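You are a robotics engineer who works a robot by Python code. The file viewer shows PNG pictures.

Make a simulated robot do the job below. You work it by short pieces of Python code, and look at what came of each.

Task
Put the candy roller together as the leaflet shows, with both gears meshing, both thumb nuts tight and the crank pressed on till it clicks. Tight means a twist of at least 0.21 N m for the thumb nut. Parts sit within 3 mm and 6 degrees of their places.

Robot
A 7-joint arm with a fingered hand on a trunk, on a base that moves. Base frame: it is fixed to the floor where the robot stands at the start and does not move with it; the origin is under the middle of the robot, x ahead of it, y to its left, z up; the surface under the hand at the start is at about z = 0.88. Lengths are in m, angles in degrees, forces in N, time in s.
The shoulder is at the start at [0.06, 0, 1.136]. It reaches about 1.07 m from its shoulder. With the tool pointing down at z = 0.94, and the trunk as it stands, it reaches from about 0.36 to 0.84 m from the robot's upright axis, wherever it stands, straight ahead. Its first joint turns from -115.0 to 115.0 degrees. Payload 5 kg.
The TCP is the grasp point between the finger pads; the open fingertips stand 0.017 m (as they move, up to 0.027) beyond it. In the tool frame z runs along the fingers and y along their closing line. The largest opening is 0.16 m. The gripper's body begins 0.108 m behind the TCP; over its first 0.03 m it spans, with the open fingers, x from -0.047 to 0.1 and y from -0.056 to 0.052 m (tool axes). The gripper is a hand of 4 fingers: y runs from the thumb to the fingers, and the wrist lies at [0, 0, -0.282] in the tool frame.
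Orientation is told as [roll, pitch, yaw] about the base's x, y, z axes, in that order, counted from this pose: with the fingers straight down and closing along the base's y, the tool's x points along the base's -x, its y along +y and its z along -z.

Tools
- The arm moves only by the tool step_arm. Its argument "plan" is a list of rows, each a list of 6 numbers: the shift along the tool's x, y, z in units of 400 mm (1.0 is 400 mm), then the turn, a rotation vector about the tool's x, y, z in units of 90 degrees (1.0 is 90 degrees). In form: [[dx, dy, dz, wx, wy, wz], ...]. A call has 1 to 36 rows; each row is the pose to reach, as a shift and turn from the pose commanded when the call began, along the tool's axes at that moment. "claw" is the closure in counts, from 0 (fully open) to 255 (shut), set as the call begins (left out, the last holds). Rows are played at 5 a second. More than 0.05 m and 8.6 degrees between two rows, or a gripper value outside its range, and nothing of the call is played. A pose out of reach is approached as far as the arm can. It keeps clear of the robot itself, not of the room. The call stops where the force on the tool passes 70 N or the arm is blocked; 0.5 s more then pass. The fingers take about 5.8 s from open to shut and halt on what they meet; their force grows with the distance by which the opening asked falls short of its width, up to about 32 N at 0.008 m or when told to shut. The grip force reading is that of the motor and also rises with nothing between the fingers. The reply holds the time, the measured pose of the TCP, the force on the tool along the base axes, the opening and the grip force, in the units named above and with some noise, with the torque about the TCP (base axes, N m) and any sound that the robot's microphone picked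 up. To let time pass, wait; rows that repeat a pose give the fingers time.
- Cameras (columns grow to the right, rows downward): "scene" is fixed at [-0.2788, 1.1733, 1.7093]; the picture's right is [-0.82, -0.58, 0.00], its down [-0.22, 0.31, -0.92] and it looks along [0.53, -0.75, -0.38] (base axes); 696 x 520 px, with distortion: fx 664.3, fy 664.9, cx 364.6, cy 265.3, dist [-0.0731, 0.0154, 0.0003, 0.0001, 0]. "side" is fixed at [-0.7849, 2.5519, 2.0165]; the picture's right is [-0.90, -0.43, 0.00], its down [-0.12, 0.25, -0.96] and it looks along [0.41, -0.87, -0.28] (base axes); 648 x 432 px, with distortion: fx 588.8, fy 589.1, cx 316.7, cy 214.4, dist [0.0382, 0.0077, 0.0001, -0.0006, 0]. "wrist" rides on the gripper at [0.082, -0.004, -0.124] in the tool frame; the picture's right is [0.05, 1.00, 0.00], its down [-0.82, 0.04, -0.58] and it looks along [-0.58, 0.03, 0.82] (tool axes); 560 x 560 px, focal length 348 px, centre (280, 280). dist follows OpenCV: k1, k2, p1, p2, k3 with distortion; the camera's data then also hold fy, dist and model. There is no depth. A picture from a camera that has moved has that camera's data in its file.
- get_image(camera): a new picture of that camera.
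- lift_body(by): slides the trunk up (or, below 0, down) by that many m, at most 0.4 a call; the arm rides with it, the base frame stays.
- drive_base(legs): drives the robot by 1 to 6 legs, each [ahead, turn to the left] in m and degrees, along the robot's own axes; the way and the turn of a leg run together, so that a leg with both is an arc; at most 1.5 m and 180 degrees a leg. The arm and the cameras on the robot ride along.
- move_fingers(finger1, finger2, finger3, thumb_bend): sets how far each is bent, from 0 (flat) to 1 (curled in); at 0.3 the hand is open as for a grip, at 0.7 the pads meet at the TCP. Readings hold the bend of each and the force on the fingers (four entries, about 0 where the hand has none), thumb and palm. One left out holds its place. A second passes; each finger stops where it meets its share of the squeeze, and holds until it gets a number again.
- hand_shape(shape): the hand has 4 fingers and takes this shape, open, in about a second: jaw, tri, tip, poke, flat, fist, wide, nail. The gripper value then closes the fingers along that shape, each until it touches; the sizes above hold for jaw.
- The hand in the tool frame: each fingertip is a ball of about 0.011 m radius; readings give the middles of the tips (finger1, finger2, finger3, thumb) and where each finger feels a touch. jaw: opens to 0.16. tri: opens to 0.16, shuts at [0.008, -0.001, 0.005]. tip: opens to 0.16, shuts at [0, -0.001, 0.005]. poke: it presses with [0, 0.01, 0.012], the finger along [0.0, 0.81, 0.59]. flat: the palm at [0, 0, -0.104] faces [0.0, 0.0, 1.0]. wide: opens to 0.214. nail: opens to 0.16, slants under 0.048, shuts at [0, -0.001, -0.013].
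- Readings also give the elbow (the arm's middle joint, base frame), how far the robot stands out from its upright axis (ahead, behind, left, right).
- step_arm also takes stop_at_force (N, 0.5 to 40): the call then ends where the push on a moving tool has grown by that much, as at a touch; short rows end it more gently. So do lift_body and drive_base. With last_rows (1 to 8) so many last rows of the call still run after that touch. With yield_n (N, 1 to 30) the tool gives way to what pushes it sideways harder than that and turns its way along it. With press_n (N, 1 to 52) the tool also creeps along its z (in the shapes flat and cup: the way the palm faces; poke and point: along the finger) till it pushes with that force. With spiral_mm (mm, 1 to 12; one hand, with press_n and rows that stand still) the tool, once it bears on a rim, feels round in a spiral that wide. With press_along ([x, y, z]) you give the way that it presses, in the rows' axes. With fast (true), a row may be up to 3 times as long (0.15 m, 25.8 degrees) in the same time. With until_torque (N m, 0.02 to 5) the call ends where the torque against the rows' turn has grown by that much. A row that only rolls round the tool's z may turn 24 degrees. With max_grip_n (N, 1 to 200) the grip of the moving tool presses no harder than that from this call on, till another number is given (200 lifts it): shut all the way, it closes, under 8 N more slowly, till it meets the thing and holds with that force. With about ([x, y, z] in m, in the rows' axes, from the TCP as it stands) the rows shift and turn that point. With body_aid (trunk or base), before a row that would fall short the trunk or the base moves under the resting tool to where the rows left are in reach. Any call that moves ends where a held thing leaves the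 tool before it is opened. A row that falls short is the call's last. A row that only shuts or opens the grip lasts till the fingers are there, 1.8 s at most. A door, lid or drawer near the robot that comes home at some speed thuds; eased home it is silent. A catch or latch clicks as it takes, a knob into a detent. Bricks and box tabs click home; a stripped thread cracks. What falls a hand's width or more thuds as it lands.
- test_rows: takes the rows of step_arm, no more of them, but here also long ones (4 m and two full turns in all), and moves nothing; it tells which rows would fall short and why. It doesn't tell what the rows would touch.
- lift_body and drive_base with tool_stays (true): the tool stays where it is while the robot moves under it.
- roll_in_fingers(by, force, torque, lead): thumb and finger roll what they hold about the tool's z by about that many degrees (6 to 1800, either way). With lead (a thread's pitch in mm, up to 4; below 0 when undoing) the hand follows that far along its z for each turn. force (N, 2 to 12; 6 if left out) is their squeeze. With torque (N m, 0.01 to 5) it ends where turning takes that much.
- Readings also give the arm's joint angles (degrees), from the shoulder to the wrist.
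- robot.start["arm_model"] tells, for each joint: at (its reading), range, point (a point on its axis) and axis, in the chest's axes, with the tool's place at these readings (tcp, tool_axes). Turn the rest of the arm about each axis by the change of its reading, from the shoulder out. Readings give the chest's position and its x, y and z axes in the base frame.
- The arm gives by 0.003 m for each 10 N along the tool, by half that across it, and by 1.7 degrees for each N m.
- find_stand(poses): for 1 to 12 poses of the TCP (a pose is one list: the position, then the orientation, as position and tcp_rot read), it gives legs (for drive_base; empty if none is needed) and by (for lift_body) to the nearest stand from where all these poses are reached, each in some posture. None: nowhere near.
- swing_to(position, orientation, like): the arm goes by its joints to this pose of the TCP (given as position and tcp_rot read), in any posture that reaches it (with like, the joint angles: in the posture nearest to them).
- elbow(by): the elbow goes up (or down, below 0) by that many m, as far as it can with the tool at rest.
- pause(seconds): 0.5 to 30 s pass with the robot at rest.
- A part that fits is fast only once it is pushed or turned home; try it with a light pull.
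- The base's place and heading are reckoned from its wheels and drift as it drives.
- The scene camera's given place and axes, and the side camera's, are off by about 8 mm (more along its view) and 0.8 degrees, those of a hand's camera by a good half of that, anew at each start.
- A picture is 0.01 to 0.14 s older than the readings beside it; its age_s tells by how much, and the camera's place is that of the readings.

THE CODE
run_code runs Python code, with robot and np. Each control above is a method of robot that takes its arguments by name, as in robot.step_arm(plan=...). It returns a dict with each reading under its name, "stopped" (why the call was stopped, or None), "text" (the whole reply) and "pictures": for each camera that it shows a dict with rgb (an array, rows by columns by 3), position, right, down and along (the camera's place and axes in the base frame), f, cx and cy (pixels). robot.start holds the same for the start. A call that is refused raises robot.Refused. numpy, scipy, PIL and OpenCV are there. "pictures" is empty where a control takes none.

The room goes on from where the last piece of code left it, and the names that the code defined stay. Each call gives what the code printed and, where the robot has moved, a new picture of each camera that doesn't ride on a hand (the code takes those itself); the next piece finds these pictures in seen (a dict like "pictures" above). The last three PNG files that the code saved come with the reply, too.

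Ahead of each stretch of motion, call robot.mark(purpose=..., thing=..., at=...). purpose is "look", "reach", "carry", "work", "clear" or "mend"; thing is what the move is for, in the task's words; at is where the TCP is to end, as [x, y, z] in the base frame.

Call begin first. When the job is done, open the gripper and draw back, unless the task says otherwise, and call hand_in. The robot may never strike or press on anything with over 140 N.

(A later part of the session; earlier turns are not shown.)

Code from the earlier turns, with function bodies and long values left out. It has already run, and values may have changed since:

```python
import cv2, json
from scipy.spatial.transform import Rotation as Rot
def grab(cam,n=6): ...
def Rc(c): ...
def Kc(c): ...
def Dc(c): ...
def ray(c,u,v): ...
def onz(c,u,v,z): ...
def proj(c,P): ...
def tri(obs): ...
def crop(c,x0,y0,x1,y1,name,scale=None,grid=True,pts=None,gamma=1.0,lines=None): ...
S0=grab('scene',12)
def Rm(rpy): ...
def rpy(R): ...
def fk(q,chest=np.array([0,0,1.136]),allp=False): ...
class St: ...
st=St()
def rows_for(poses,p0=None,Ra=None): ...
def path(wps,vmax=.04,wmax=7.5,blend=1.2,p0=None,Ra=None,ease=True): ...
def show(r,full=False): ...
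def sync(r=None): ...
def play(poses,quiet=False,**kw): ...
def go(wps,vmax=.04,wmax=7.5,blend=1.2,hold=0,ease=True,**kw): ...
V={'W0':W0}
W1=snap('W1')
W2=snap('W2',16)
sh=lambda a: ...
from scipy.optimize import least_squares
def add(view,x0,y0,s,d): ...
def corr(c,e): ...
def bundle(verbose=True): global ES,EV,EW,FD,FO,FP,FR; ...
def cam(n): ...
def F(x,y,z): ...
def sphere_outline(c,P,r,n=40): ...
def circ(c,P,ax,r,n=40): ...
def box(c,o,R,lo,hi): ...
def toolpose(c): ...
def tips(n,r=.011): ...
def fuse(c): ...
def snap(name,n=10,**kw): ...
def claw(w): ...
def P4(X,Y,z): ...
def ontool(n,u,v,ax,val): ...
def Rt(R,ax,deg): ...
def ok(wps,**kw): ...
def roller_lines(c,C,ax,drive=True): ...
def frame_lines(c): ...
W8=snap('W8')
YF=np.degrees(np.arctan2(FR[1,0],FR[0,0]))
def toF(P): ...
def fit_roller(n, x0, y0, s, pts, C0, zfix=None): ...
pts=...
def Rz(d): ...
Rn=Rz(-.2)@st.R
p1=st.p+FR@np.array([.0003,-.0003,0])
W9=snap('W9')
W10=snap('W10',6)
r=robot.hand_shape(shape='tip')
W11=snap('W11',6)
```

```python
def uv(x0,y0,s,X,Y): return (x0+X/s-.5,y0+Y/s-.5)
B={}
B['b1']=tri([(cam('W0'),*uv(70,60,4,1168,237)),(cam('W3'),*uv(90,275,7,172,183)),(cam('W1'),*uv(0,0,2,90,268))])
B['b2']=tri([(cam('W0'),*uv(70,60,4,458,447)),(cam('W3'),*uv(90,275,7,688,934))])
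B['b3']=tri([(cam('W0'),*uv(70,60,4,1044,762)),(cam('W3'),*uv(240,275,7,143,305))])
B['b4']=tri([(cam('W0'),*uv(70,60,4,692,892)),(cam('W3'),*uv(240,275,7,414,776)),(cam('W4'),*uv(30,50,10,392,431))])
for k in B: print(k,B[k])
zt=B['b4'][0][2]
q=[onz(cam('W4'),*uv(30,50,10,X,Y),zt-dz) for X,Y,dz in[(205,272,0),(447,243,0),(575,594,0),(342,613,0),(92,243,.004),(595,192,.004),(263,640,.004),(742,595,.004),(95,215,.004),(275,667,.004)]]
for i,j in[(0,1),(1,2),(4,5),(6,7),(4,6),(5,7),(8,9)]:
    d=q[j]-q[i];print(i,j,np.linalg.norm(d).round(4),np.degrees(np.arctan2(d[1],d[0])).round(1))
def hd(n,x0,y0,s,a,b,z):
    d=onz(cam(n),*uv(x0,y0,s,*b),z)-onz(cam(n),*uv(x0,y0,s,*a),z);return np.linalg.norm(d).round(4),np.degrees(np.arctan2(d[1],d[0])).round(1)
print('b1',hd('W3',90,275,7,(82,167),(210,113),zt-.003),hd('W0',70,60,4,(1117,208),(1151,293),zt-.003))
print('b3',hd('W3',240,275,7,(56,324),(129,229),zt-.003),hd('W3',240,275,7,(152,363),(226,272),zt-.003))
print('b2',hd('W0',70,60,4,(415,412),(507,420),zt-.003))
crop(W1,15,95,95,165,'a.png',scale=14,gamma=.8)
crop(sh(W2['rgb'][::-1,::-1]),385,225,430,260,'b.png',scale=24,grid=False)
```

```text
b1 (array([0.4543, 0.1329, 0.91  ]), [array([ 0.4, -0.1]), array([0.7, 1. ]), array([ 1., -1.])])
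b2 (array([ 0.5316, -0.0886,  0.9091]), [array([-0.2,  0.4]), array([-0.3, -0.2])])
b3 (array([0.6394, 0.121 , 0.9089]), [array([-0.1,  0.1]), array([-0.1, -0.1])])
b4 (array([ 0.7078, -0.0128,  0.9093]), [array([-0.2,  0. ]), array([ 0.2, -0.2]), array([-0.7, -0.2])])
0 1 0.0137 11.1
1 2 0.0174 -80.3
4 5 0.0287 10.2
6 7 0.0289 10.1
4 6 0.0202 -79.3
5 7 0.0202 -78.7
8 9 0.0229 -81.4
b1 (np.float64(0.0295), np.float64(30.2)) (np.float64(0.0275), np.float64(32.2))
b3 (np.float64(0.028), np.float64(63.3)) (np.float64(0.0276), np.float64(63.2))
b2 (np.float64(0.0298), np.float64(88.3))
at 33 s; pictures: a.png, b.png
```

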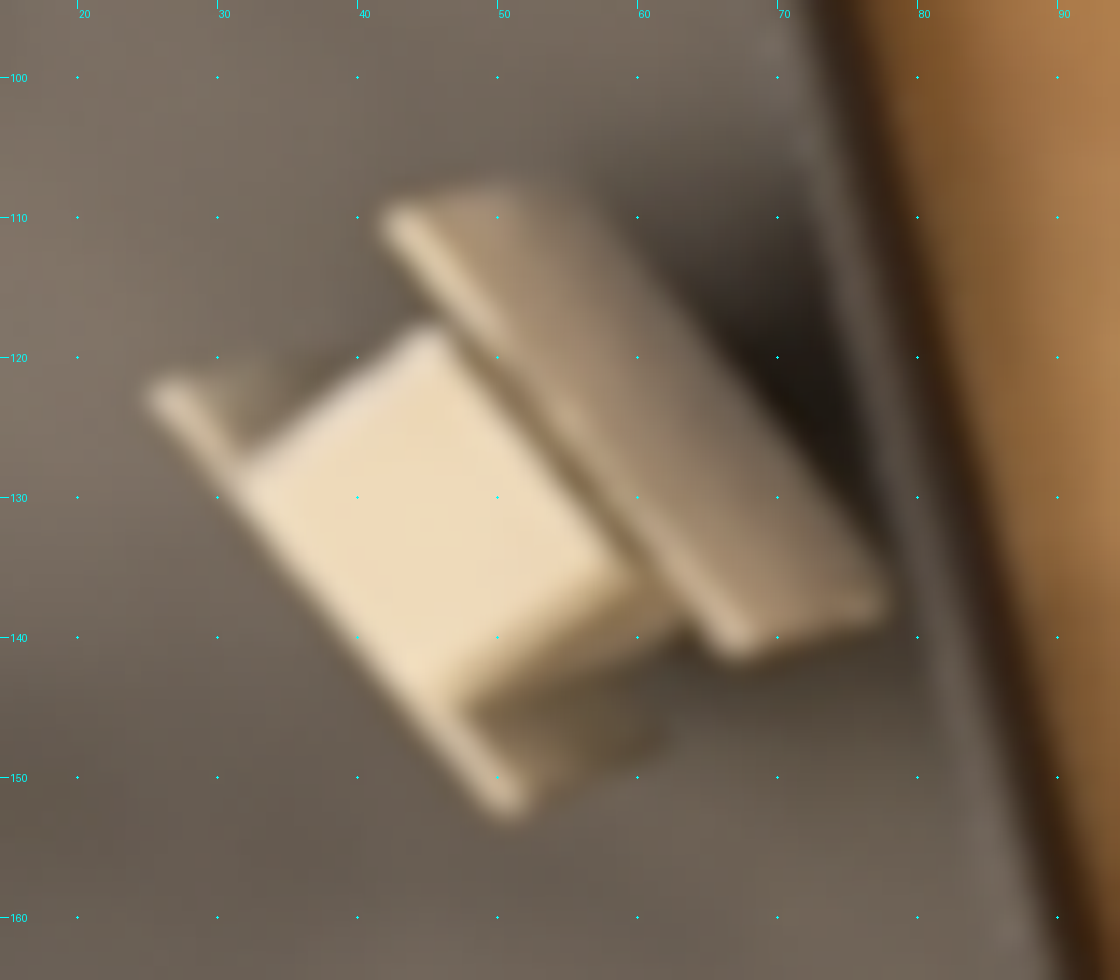

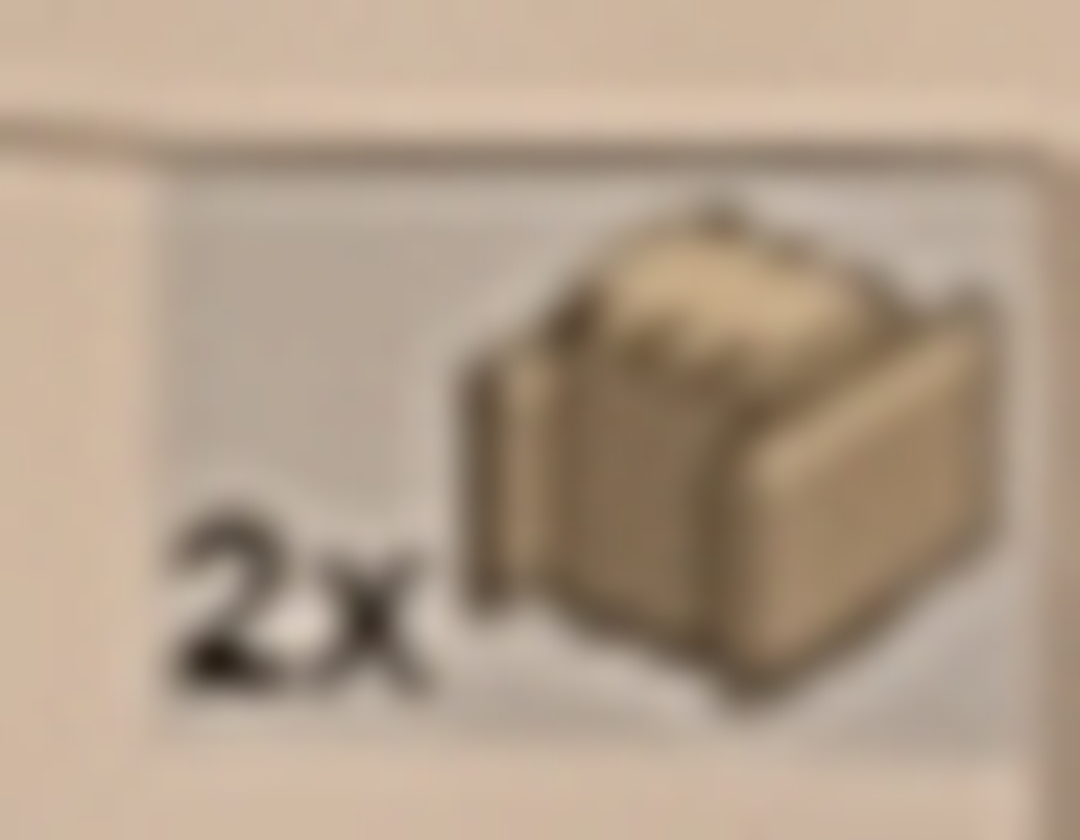

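```python
def block_lines(c,T,R):
    L=box(c,T,R,(-.008,-.0087,-.0245),(.008,.0087,-.0035))[:0]
    L.append(proj(c,[T+R@np.array([x*.0068,y*.0087,0]) for x,y in[(1,1),(1,-1),(-1,-1),(-1,1),(1,1)]]))
    for s in(-1,1): L+=box(c,T,R,(-.0142,min(s*.0087,s*.0115),-.021),(.0142,max(s*.0087,s*.0115),-.0035))
    return L
def around(n,P,half,name,**kw):
    u,v=proj(cam(n),P)[0];x0=int(np.clip(u-half,0,560-2*half));y0=int(np.clip(v-half,0,560-2*half));s=max(1,1200//(2*half))
    crop(V[n],x0,y0,x0+2*half,y0+2*half,name,scale=s,**kw);print(name,'crop',x0,y0,s);return x0,y0,s
TB=-3.
def Rb(yaw): return Rt(Rm([0,0,yaw]),'x',TB)
print(Rb(0)@np.array([0,.021,.0056]),Rb(0)@np.array([0,-.023,.003]))
T=B['b1'][0].copy();T[2]=.9093
robot.mark(purpose='reach',thing='bearing block',at=list(T-[0,0,.004]))
r=go([((.48,.20,1.06),Rb(50)),(T+[0,0,.045],Rb(31))],vmax=.016,wmax=4,blend=8,claw=claw(.033))
print(r['fingertips'])
W12=snap('W12')
cr=around('W12',T,75,'a.png',lines=block_lines(cam('W12'),T,Rz(31)),gamma=.8)
```

```text
[ 0.      0.0213 -0.0045] [ 0.     -0.0228 -0.0042]
{'stopped': None, 'time_s': 37.7, 'position': [0.4536, 0.1329, 0.9532], 'tcp_rot': [3.3, -0.1, 30.9], 'ft_force': [0.6, 0.2, 0.1], 'ft_torque': [-0.03, 0.0, 0.02], 'grip_width': 0.0336, 'finger_force': 0.0, 'joint angles': [7.5, 15.3, 26.3, 125.4, -17.9, 48.4, -111.7]} {"joints allow a turn about the tool's z of": [360.0, -90.0]}
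[[0.0302, 0.1251, -0.0148], [-0.0002, 0.0275, 0.0061], [-0.03, 0.1242, -0.0146], [-0.0002, -0.0298, 0.0043]]
fused [0.4532 0.1334 0.9534] [ 3.35   -0.0805 30.9937] cmd [0.4543 0.1329 0.9543] [ 3.  0. 31.]
a.png crop 187 143 8
at 38 s; pictures: scene, side, w.png, a.png
```

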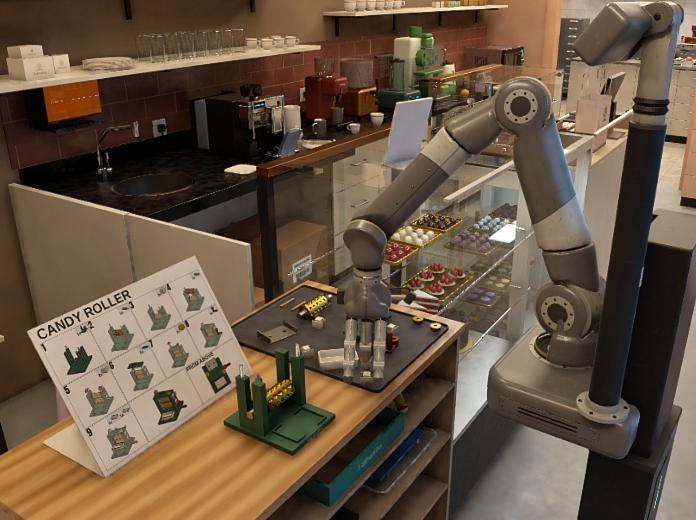

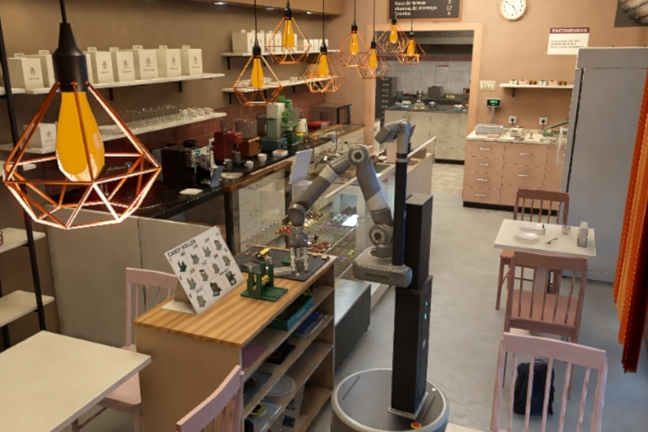

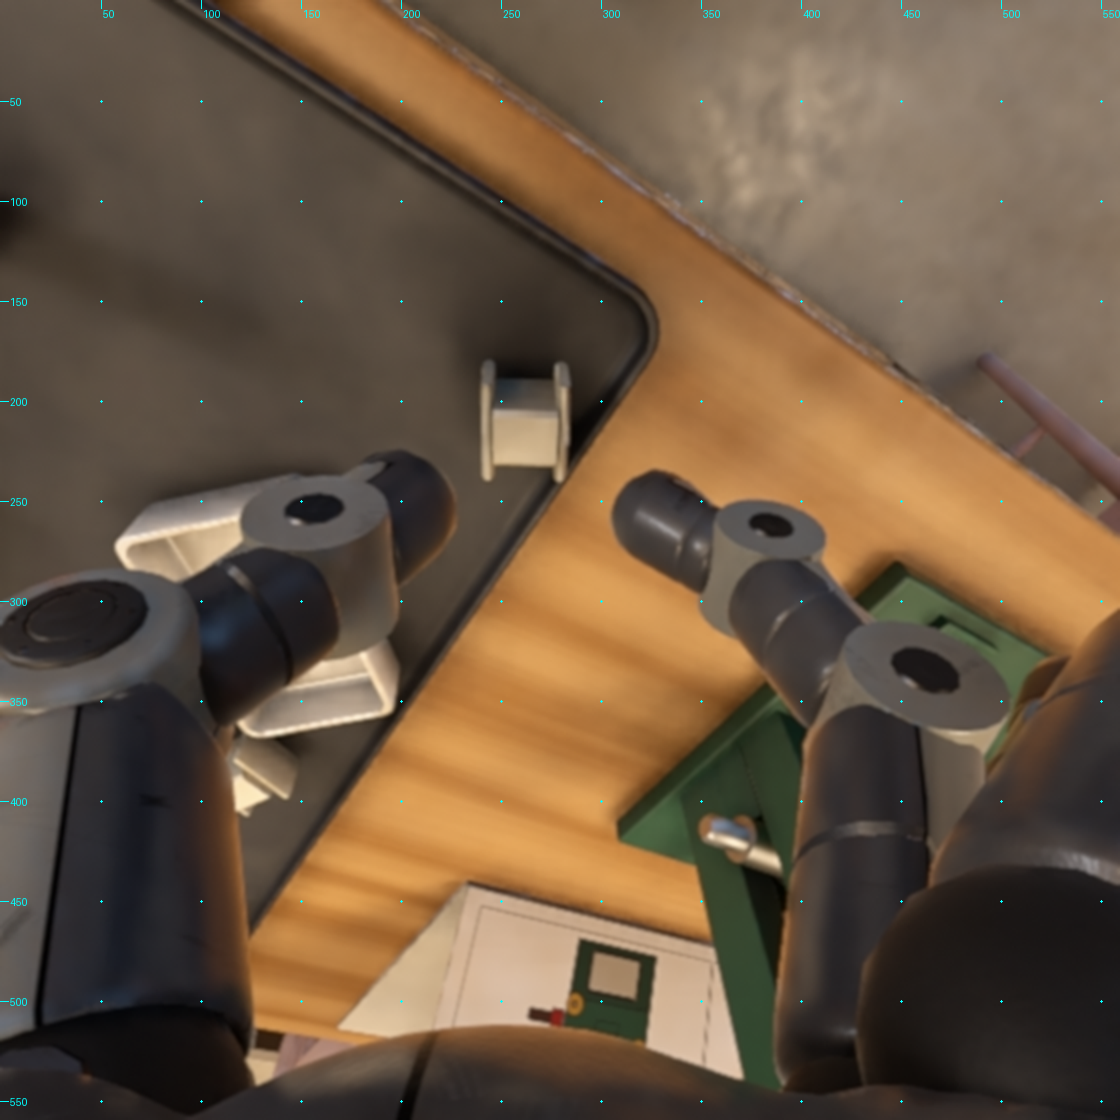

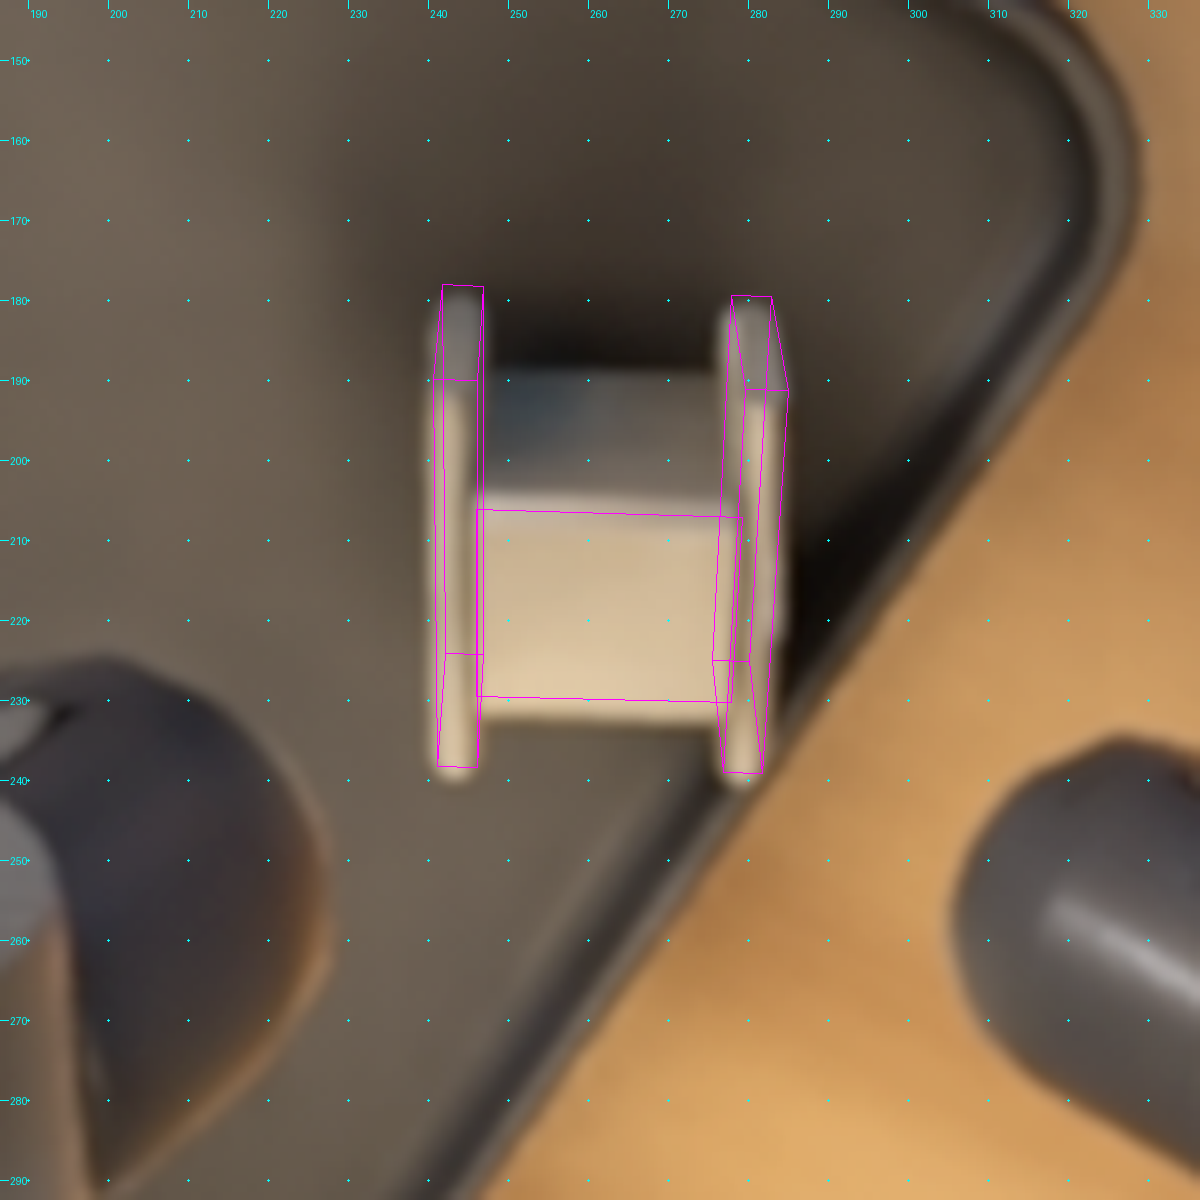

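```python
def rebase(c): st.p=c['tp'].copy(); st.R=c['tR'].copy()
def blk(n,cr,ends,z):
    q=np.array([onz(cam(n),*uv(*cr,X,Y),z-.0035) for X,Y in ends]) # near-left, far-left, near-right, far-right
    d=(q[1]-q[0])+(q[3]-q[2]);T=q.mean(0);T[2]=z;y=np.degrees(np.arctan2(d[1],d[0]));print(T,y,np.linalg.norm(d)/2,np.linalg.norm(q[2]+q[3]-q[0]-q[1])/2);return T,y
T,yb=blk('W12',cr,[(450,388),(455,778),(766,400),(741,784)],.9093)
rebase(W12)
def pinch_block(T,yb,name):
    Rg=Rb(yb);pg=T+[0,0,-.008]-Rg@np.array([0,-.0005,.0045])
    r=go([(pg+[0,0,.02],Rg),(pg,Rg)],vmax=.012)
    if 'touch' in r or abs(r['ft_force'][2])>2.5: print('TOUCH'); return
    r=play([(st.p,st.R)],claw=255,max_grip_n=10);print(r['finger forces'],r['fingertips'])
    c=snap(name,6);around(name,T,75,'a.png',lines=block_lines(cam(name),T,Rz(yb))+tips(name),gamma=.8)
pinch_block(T,yb,'W13')
```

```text
[0.455  0.1331 0.9093] 31.060037926110372 0.02867250603988396 0.02041949567219522
{'stopped': None, 'time_s': 39.3, 'position': [0.4541, 0.133, 0.9081], 'tcp_rot': [3.2, -0.1, 30.9], 'ft_force': [-0.9, 0.6, 11.1], 'ft_torque': [0.22, 0.14, -0.02], 'grip_width': 0.035, 'finger_force': 0.0, 'joint angles': [5.3, 21.2, 24.4, 126.3, -20.1, 40.9, -106.1]} {'touch': [None, [0.0043, 0.0241, 0.0171], None, None], "joints allow a turn about the tool's z of": [360.0, -100.0]}
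TOUCH
at 39 s; pictures: scene, side
```

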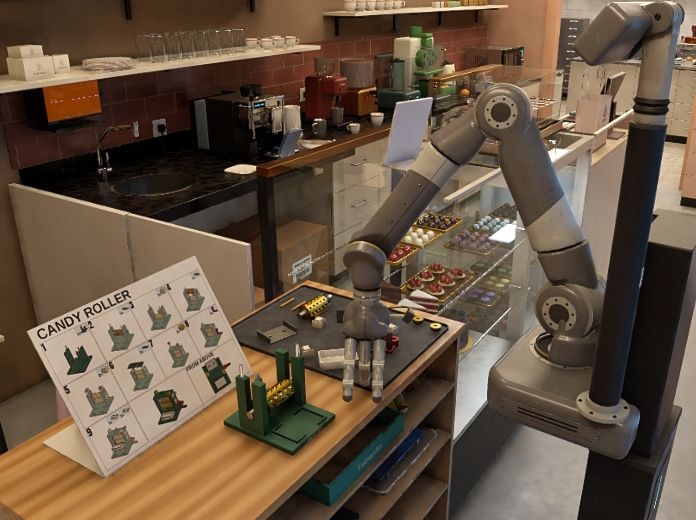

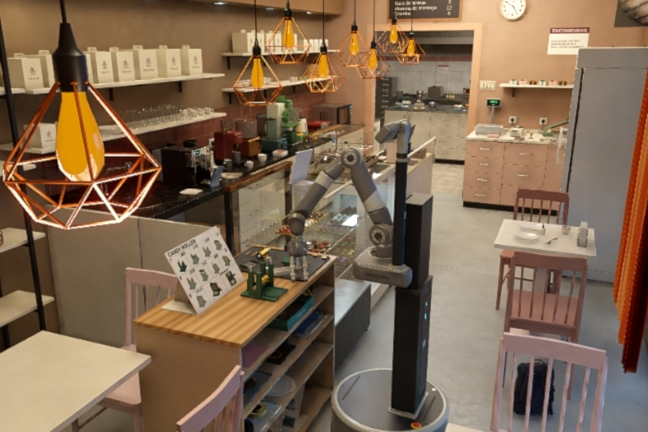

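```python
print(st.r['fingertips'],st.r['finger forces'],st.r['bend'])
c=snap('W13',8)
tp=c['tp']+c['tR']@np.array(st.r['touch'][1]);print(tp)
around('W13',T,100,'a.png',lines=block_lines(cam('W13'),T,Rz(yb))+tips('W13'),pts=proj(cam('W13'),tp),gamma=.6)
crop(S0,345,360,405,400,'b.png',scale=18,gamma=.6)
for z in(.882,.886,.890,.894):
    print(z,[onz(cam('W12'),*uv(*cr,X,Y),z)[:2] for X,Y in[(780,760),(480,1195)]],[onz(cam('W1'),*uv(0,0,2,X,Y),z)[:2] for X,Y in[(169,255),(187,330)]],[onz(cam('W0'),*uv(70,60,4,X,Y),z)[:2] for X,Y in[(1240,170),(1223,290)]])
```

```text
[[0.0302, 0.1251, -0.0148], [0.0, 0.0256, 0.0045], [-0.03, 0.1242, -0.0146], [-0.0002, -0.0298, 0.0043]] [0.0, 10.8, 0.0, 0.0, 0.1, 0.1] [0.02, 0.62, 0.02, 0.61]
fused [0.4551 0.1344 0.9085] [ 3.202  -0.1292 30.997 ] cmd [0.4549 0.1333 0.9058] [ 3.    0.   31.06]
[0.4386 0.1537 0.8928]
a.png crop 163 161 6
0.882 [array([0.4689, 0.1592]), array([0.5197, 0.1615])] [array([0.4523, 0.1529]), array([0.4862, 0.1537])] [array([0.4389, 0.1574]), array([0.4741, 0.1597])]
0.886 [array([0.4673, 0.1577]), array([0.517, 0.16 ])] [array([0.4517, 0.1549]), array([0.4853, 0.1557])] [array([0.4384, 0.1564]), array([0.4733, 0.1586])]
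0.89 [array([0.4656, 0.1563]), array([0.5143, 0.1585])] [array([0.4511, 0.1569]), array([0.4843, 0.1578])] [array([0.4379, 0.1553]), array([0.4725, 0.1576])]
0.894 [array([0.4639, 0.1548]), array([0.5115, 0.157 ])] [array([0.4505, 0.159 ]), array([0.4833, 0.1598])] [array([0.4373, 0.1543]), array([0.4716, 0.1565])]
at 39 s; pictures: w.png, a.png, b.png
```

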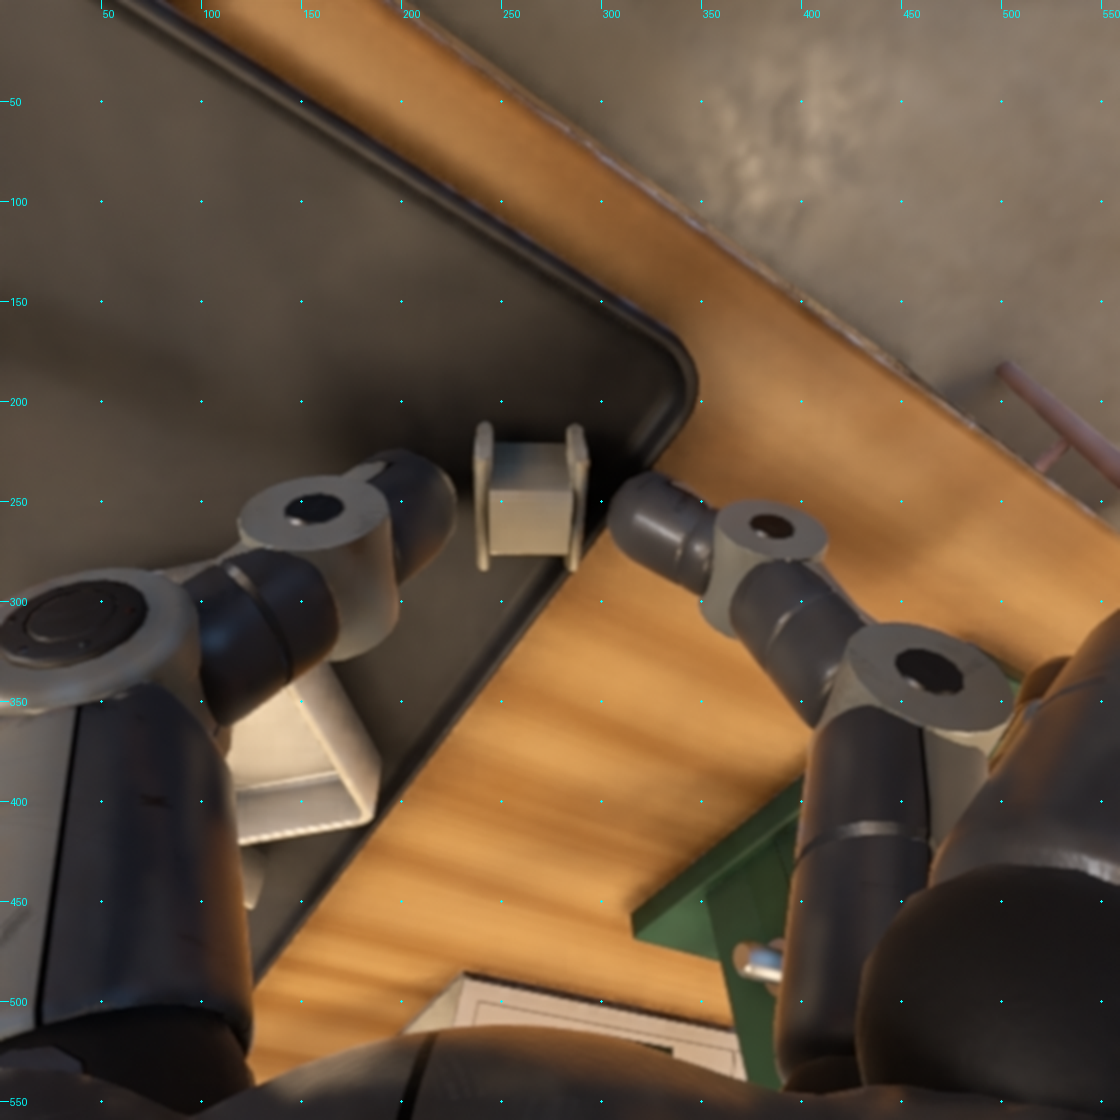

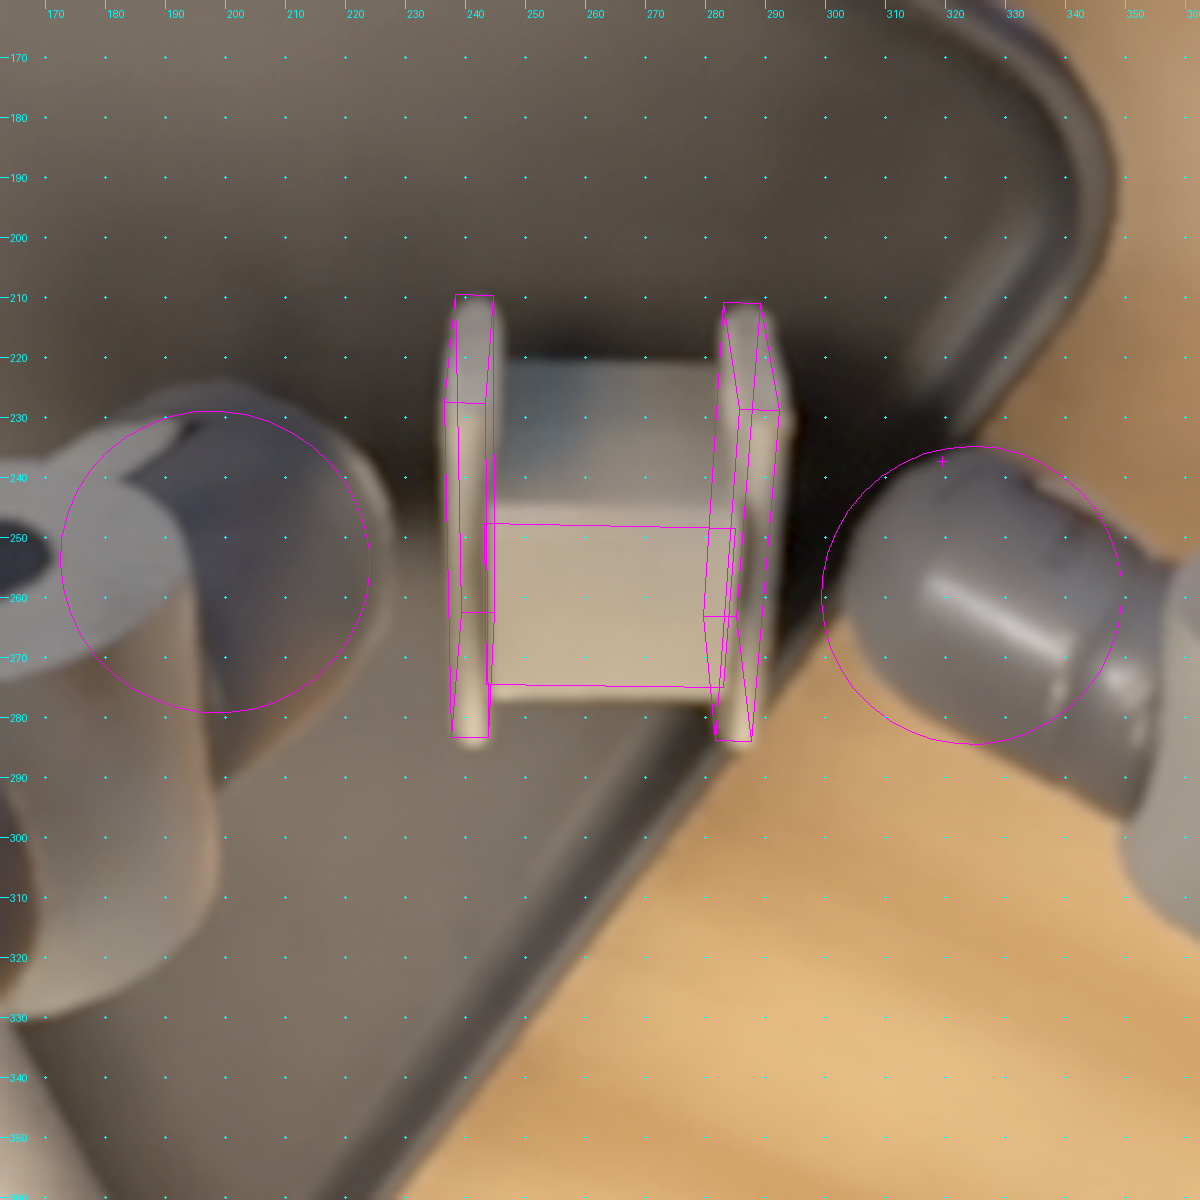

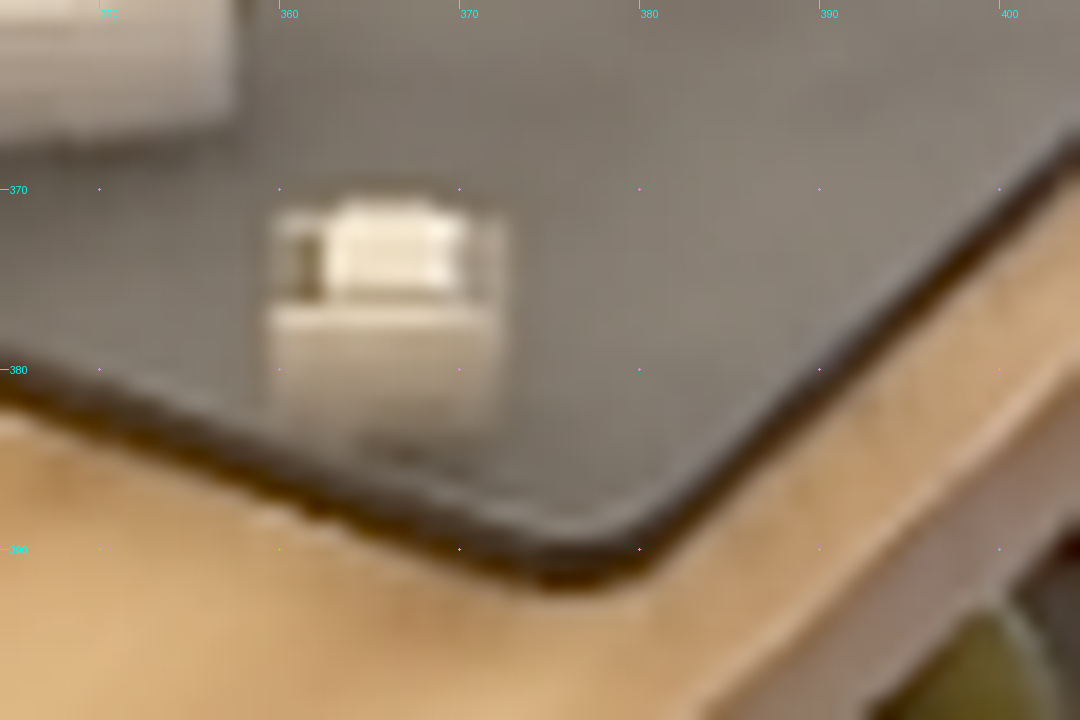

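```python
robot.mark(purpose='reach',thing='bearing block',at=list(st.p+[0,0,.003]))
r=play([(st.p+[0,0,.0028],st.R)]*5,claw=255,max_grip_n=10);print(r['finger forces'],r['fingertips'])
c=snap('W14',6);cr=around('W14',T,75,'a.png',lines=block_lines(cam('W14'),T,Rz(yb))+tips('W14'),gamma=.8)
```

```text
{'stopped': None, 'time_s': 40.7, 'position': [0.4552, 0.1332, 0.9087], 'tcp_rot': [3.0, -0.1, 31.0], 'ft_force': [-0.4, 0.9, 2.4], 'ft_torque': [0.05, 0.0, -0.02], 'grip_width': 0.0215, 'finger_force': 10.2, 'joint angles': [5.3, 20.9, 24.3, 126.5, -20.2, 40.9, -106.0]} {'mean force': [-0.44, 1.15, 3.98], 'touch': [None, [-0.0016, 0.0157, 0.0078], None, [0.0008, -0.01, 0.004]], "joints allow a turn about the tool's z of": [360.0, -100.0]}
[0.0, 11.0, 0.1, 0.0, 8.5, 0.0] [[0.0299, 0.1165, -0.0085], [0.0005, 0.0204, 0.0047], [-0.0308, 0.1161, -0.0073], [0.0007, -0.0195, 0.0032]]
fused [0.455  0.1335 0.909 ] [ 3.0245 -0.1302 30.9974] cmd [0.4549 0.1333 0.9086] [ 3.    0.   31.06]
a.png crop 190 187 8
at 41 s; pictures: scene, side, w.png, a.png
```

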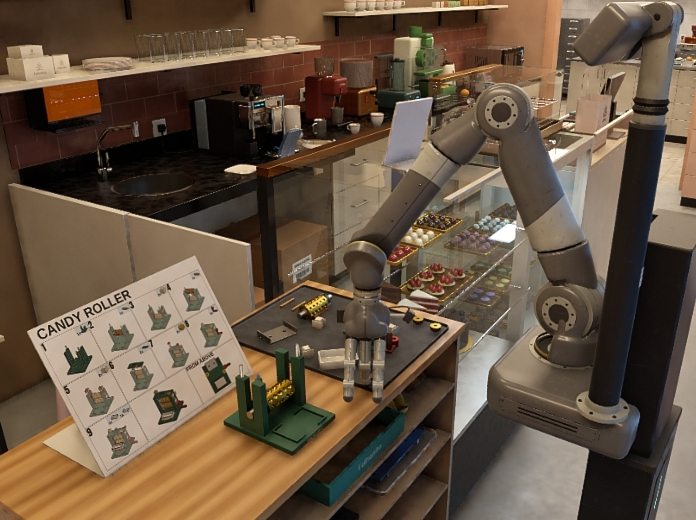

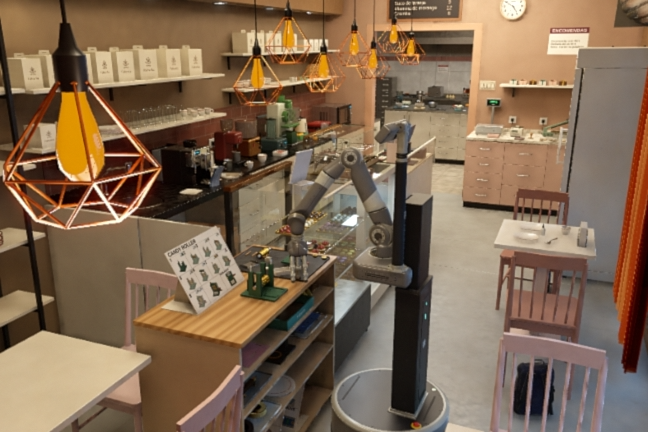

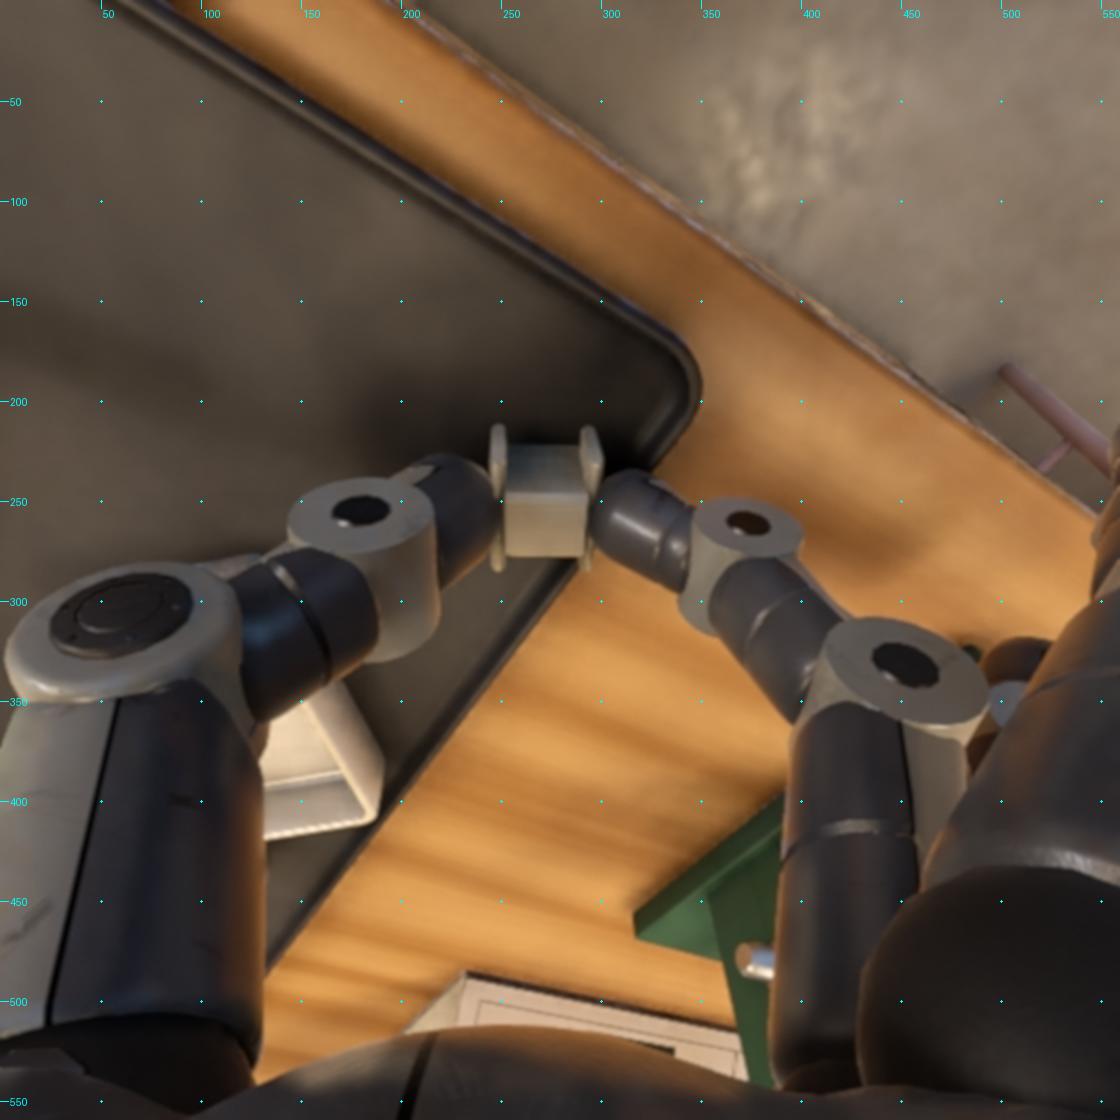

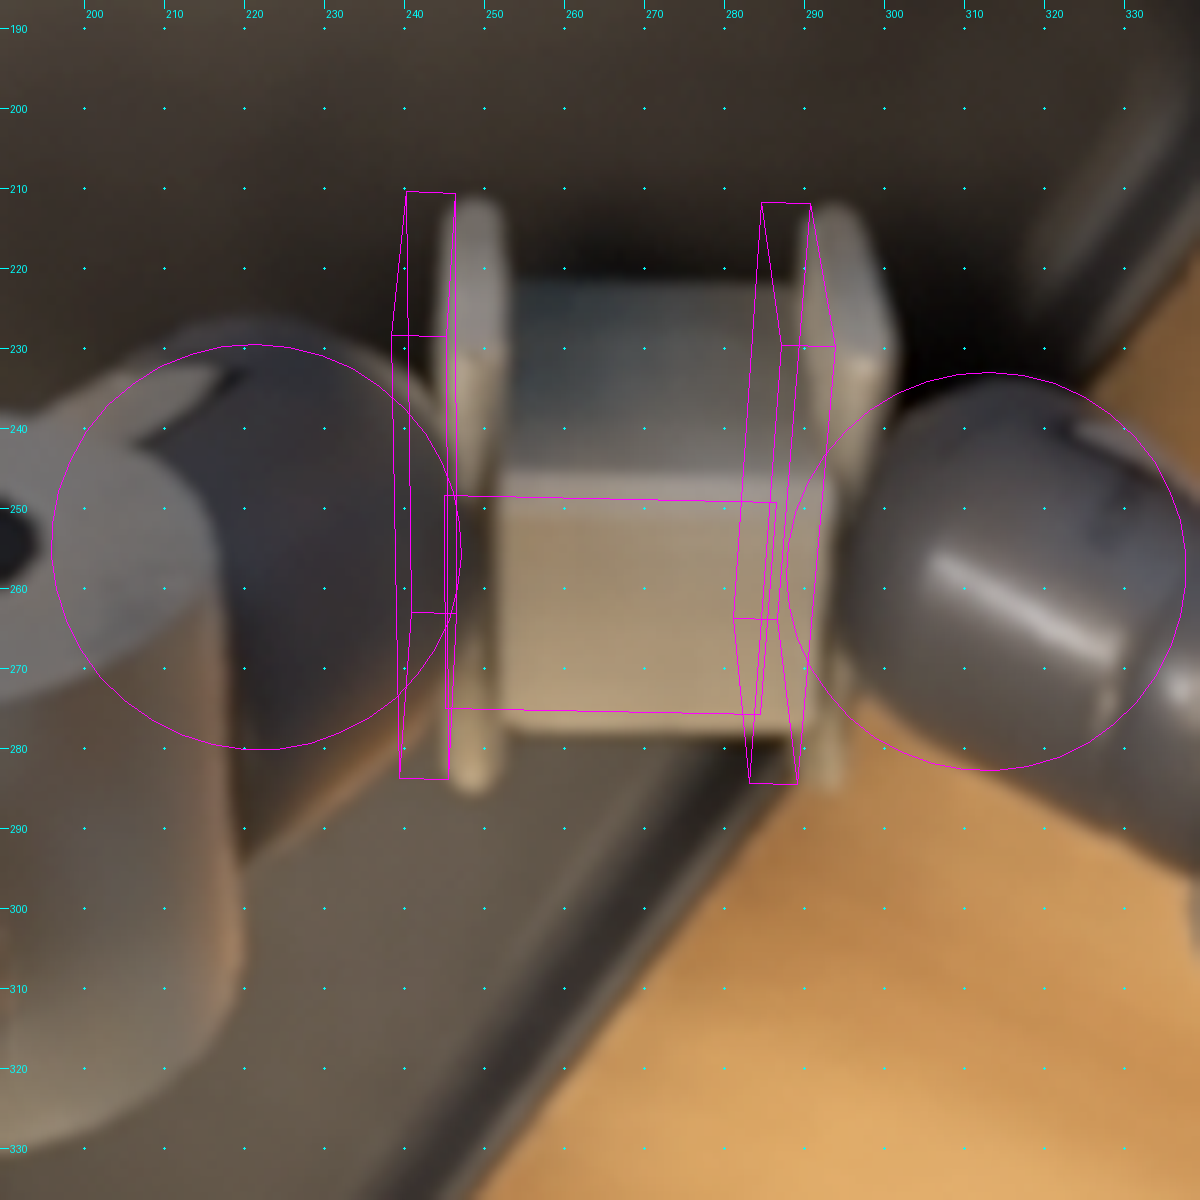

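```python
robot.mark(purpose='carry',thing='bearing block',at=list(F(0,.06,.08)))
r=go([(st.p+[0,0,.018],st.R)],vmax=.009);print(r['finger forces'],r['fingertips'])
def inhand(n,cr,ends,ztool):
    z=V[n]['tp'][2]+ztool;T,y=blk(n,cr,ends,z);print('frame',toF(T),(y-YF+90)%180-90);return T,y
if r['grip_width']>.018 and r['finger_force']>7:
    wp=[(st.p+[0.005,0,.15],Rb(25)),(F(0,.055,.2),Rb(YF)),(F(0,.059,.15),Rb(YF))]
    for p,R in path(wp,vmax=.035,blend=1.6): print(toF(p),end=' ')
    r=go(wp,vmax=.035,blend=1.6,hold=1);print(r['finger forces'],r['fingertips'])
c=snap('W15');cr=around('W15',c['tp']-[0,0,.015],100,'a.png',lines=frame_lines(cam('W15')),gamma=.7)
```

```text
{'stopped': None, 'time_s': 41.9, 'position': [0.453, 0.1318, 0.926], 'tcp_rot': [2.7, -0.2, 31.0], 'ft_force': [0.0, 1.1, 0.2], 'ft_torque': [-0.01, 0.0, 0.01], 'grip_width': 0.0208, 'finger_force': 10.2, 'joint angles': [6.1, 18.6, 25.2, 126.2, -19.6, 43.8, -107.8]} {'touch': [None, [0.0005, 0.0135, 0.0065], None, [-0.0004, -0.0103, 0.0033]], "joints allow a turn about the tool's z of": [360.0, -90.0]}
[0.0, 8.5, 0.1, 0.0, 8.5, 0.0] [[0.0292, 0.0958, 0.004], [-0.0006, 0.0217, 0.0058], [-0.0303, 0.0941, 0.0036], [0.0007, -0.0195, 0.0032]]
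[-0.0874 -0.2154  0.0435] [-0.0864 -0.2154  0.074 ] [-0.0852 -0.2155  0.1074] [-0.0839 -0.2147  0.14  ] [-0.0811 -0.2084  0.1671] [-0.0747 -0.1889  0.1813] [-0.0656 -0.1596  0.1859] [-0.0559 -0.1279  0.1881] [-0.0462 -0.0962  0.1902] [-0.0365 -0.0643  0.1922] [-0.0268 -0.0325  0.1943] [-0.0171 -0.0008  0.1962] [-0.0081  0.0288  0.1954] [-0.0022  0.0492  0.1836] [-0.0003  0.0573  0.1601] [0.    0.059 0.15 ] {'stopped': None, 'time_s': 45.8, 'position': [0.5304, 0.4093, 1.0434], 'tcp_rot': [2.7, -0.4, 2.1], 'ft_force': [0.1, -0.5, -0.3], 'ft_torque': [0.01, -0.02, -0.02], 'grip_width': 0.0208, 'finger_force': 10.3, 'joint angles': [-22.0, 34.6, 27.0, 81.7, -36.2, 77.1, -63.5]} {'touch': [None, [-0.0001, 0.0128, 0.0056], None, [0.0002, -0.01, 0.0042]], "joints allow a turn about the tool's z of": [340.0, -120.0]}
[0.0, 8.5, 0.0, 0.1, 8.6, 0.1] [[0.0292, 0.0958, 0.004], [-0.0006, 0.0217, 0.0058], [-0.0303, 0.0941, 0.0036], [0.0007, -0.0195, 0.0032]]
fused [0.5312 0.4104 1.0434] [ 2.725 -0.342  2.144] cmd [0.5308 0.4112 1.0442] [3.     0.     2.4474]
a.png crop 165 144 6
at 46 s; pictures: scene, side, w.png, a.png
```

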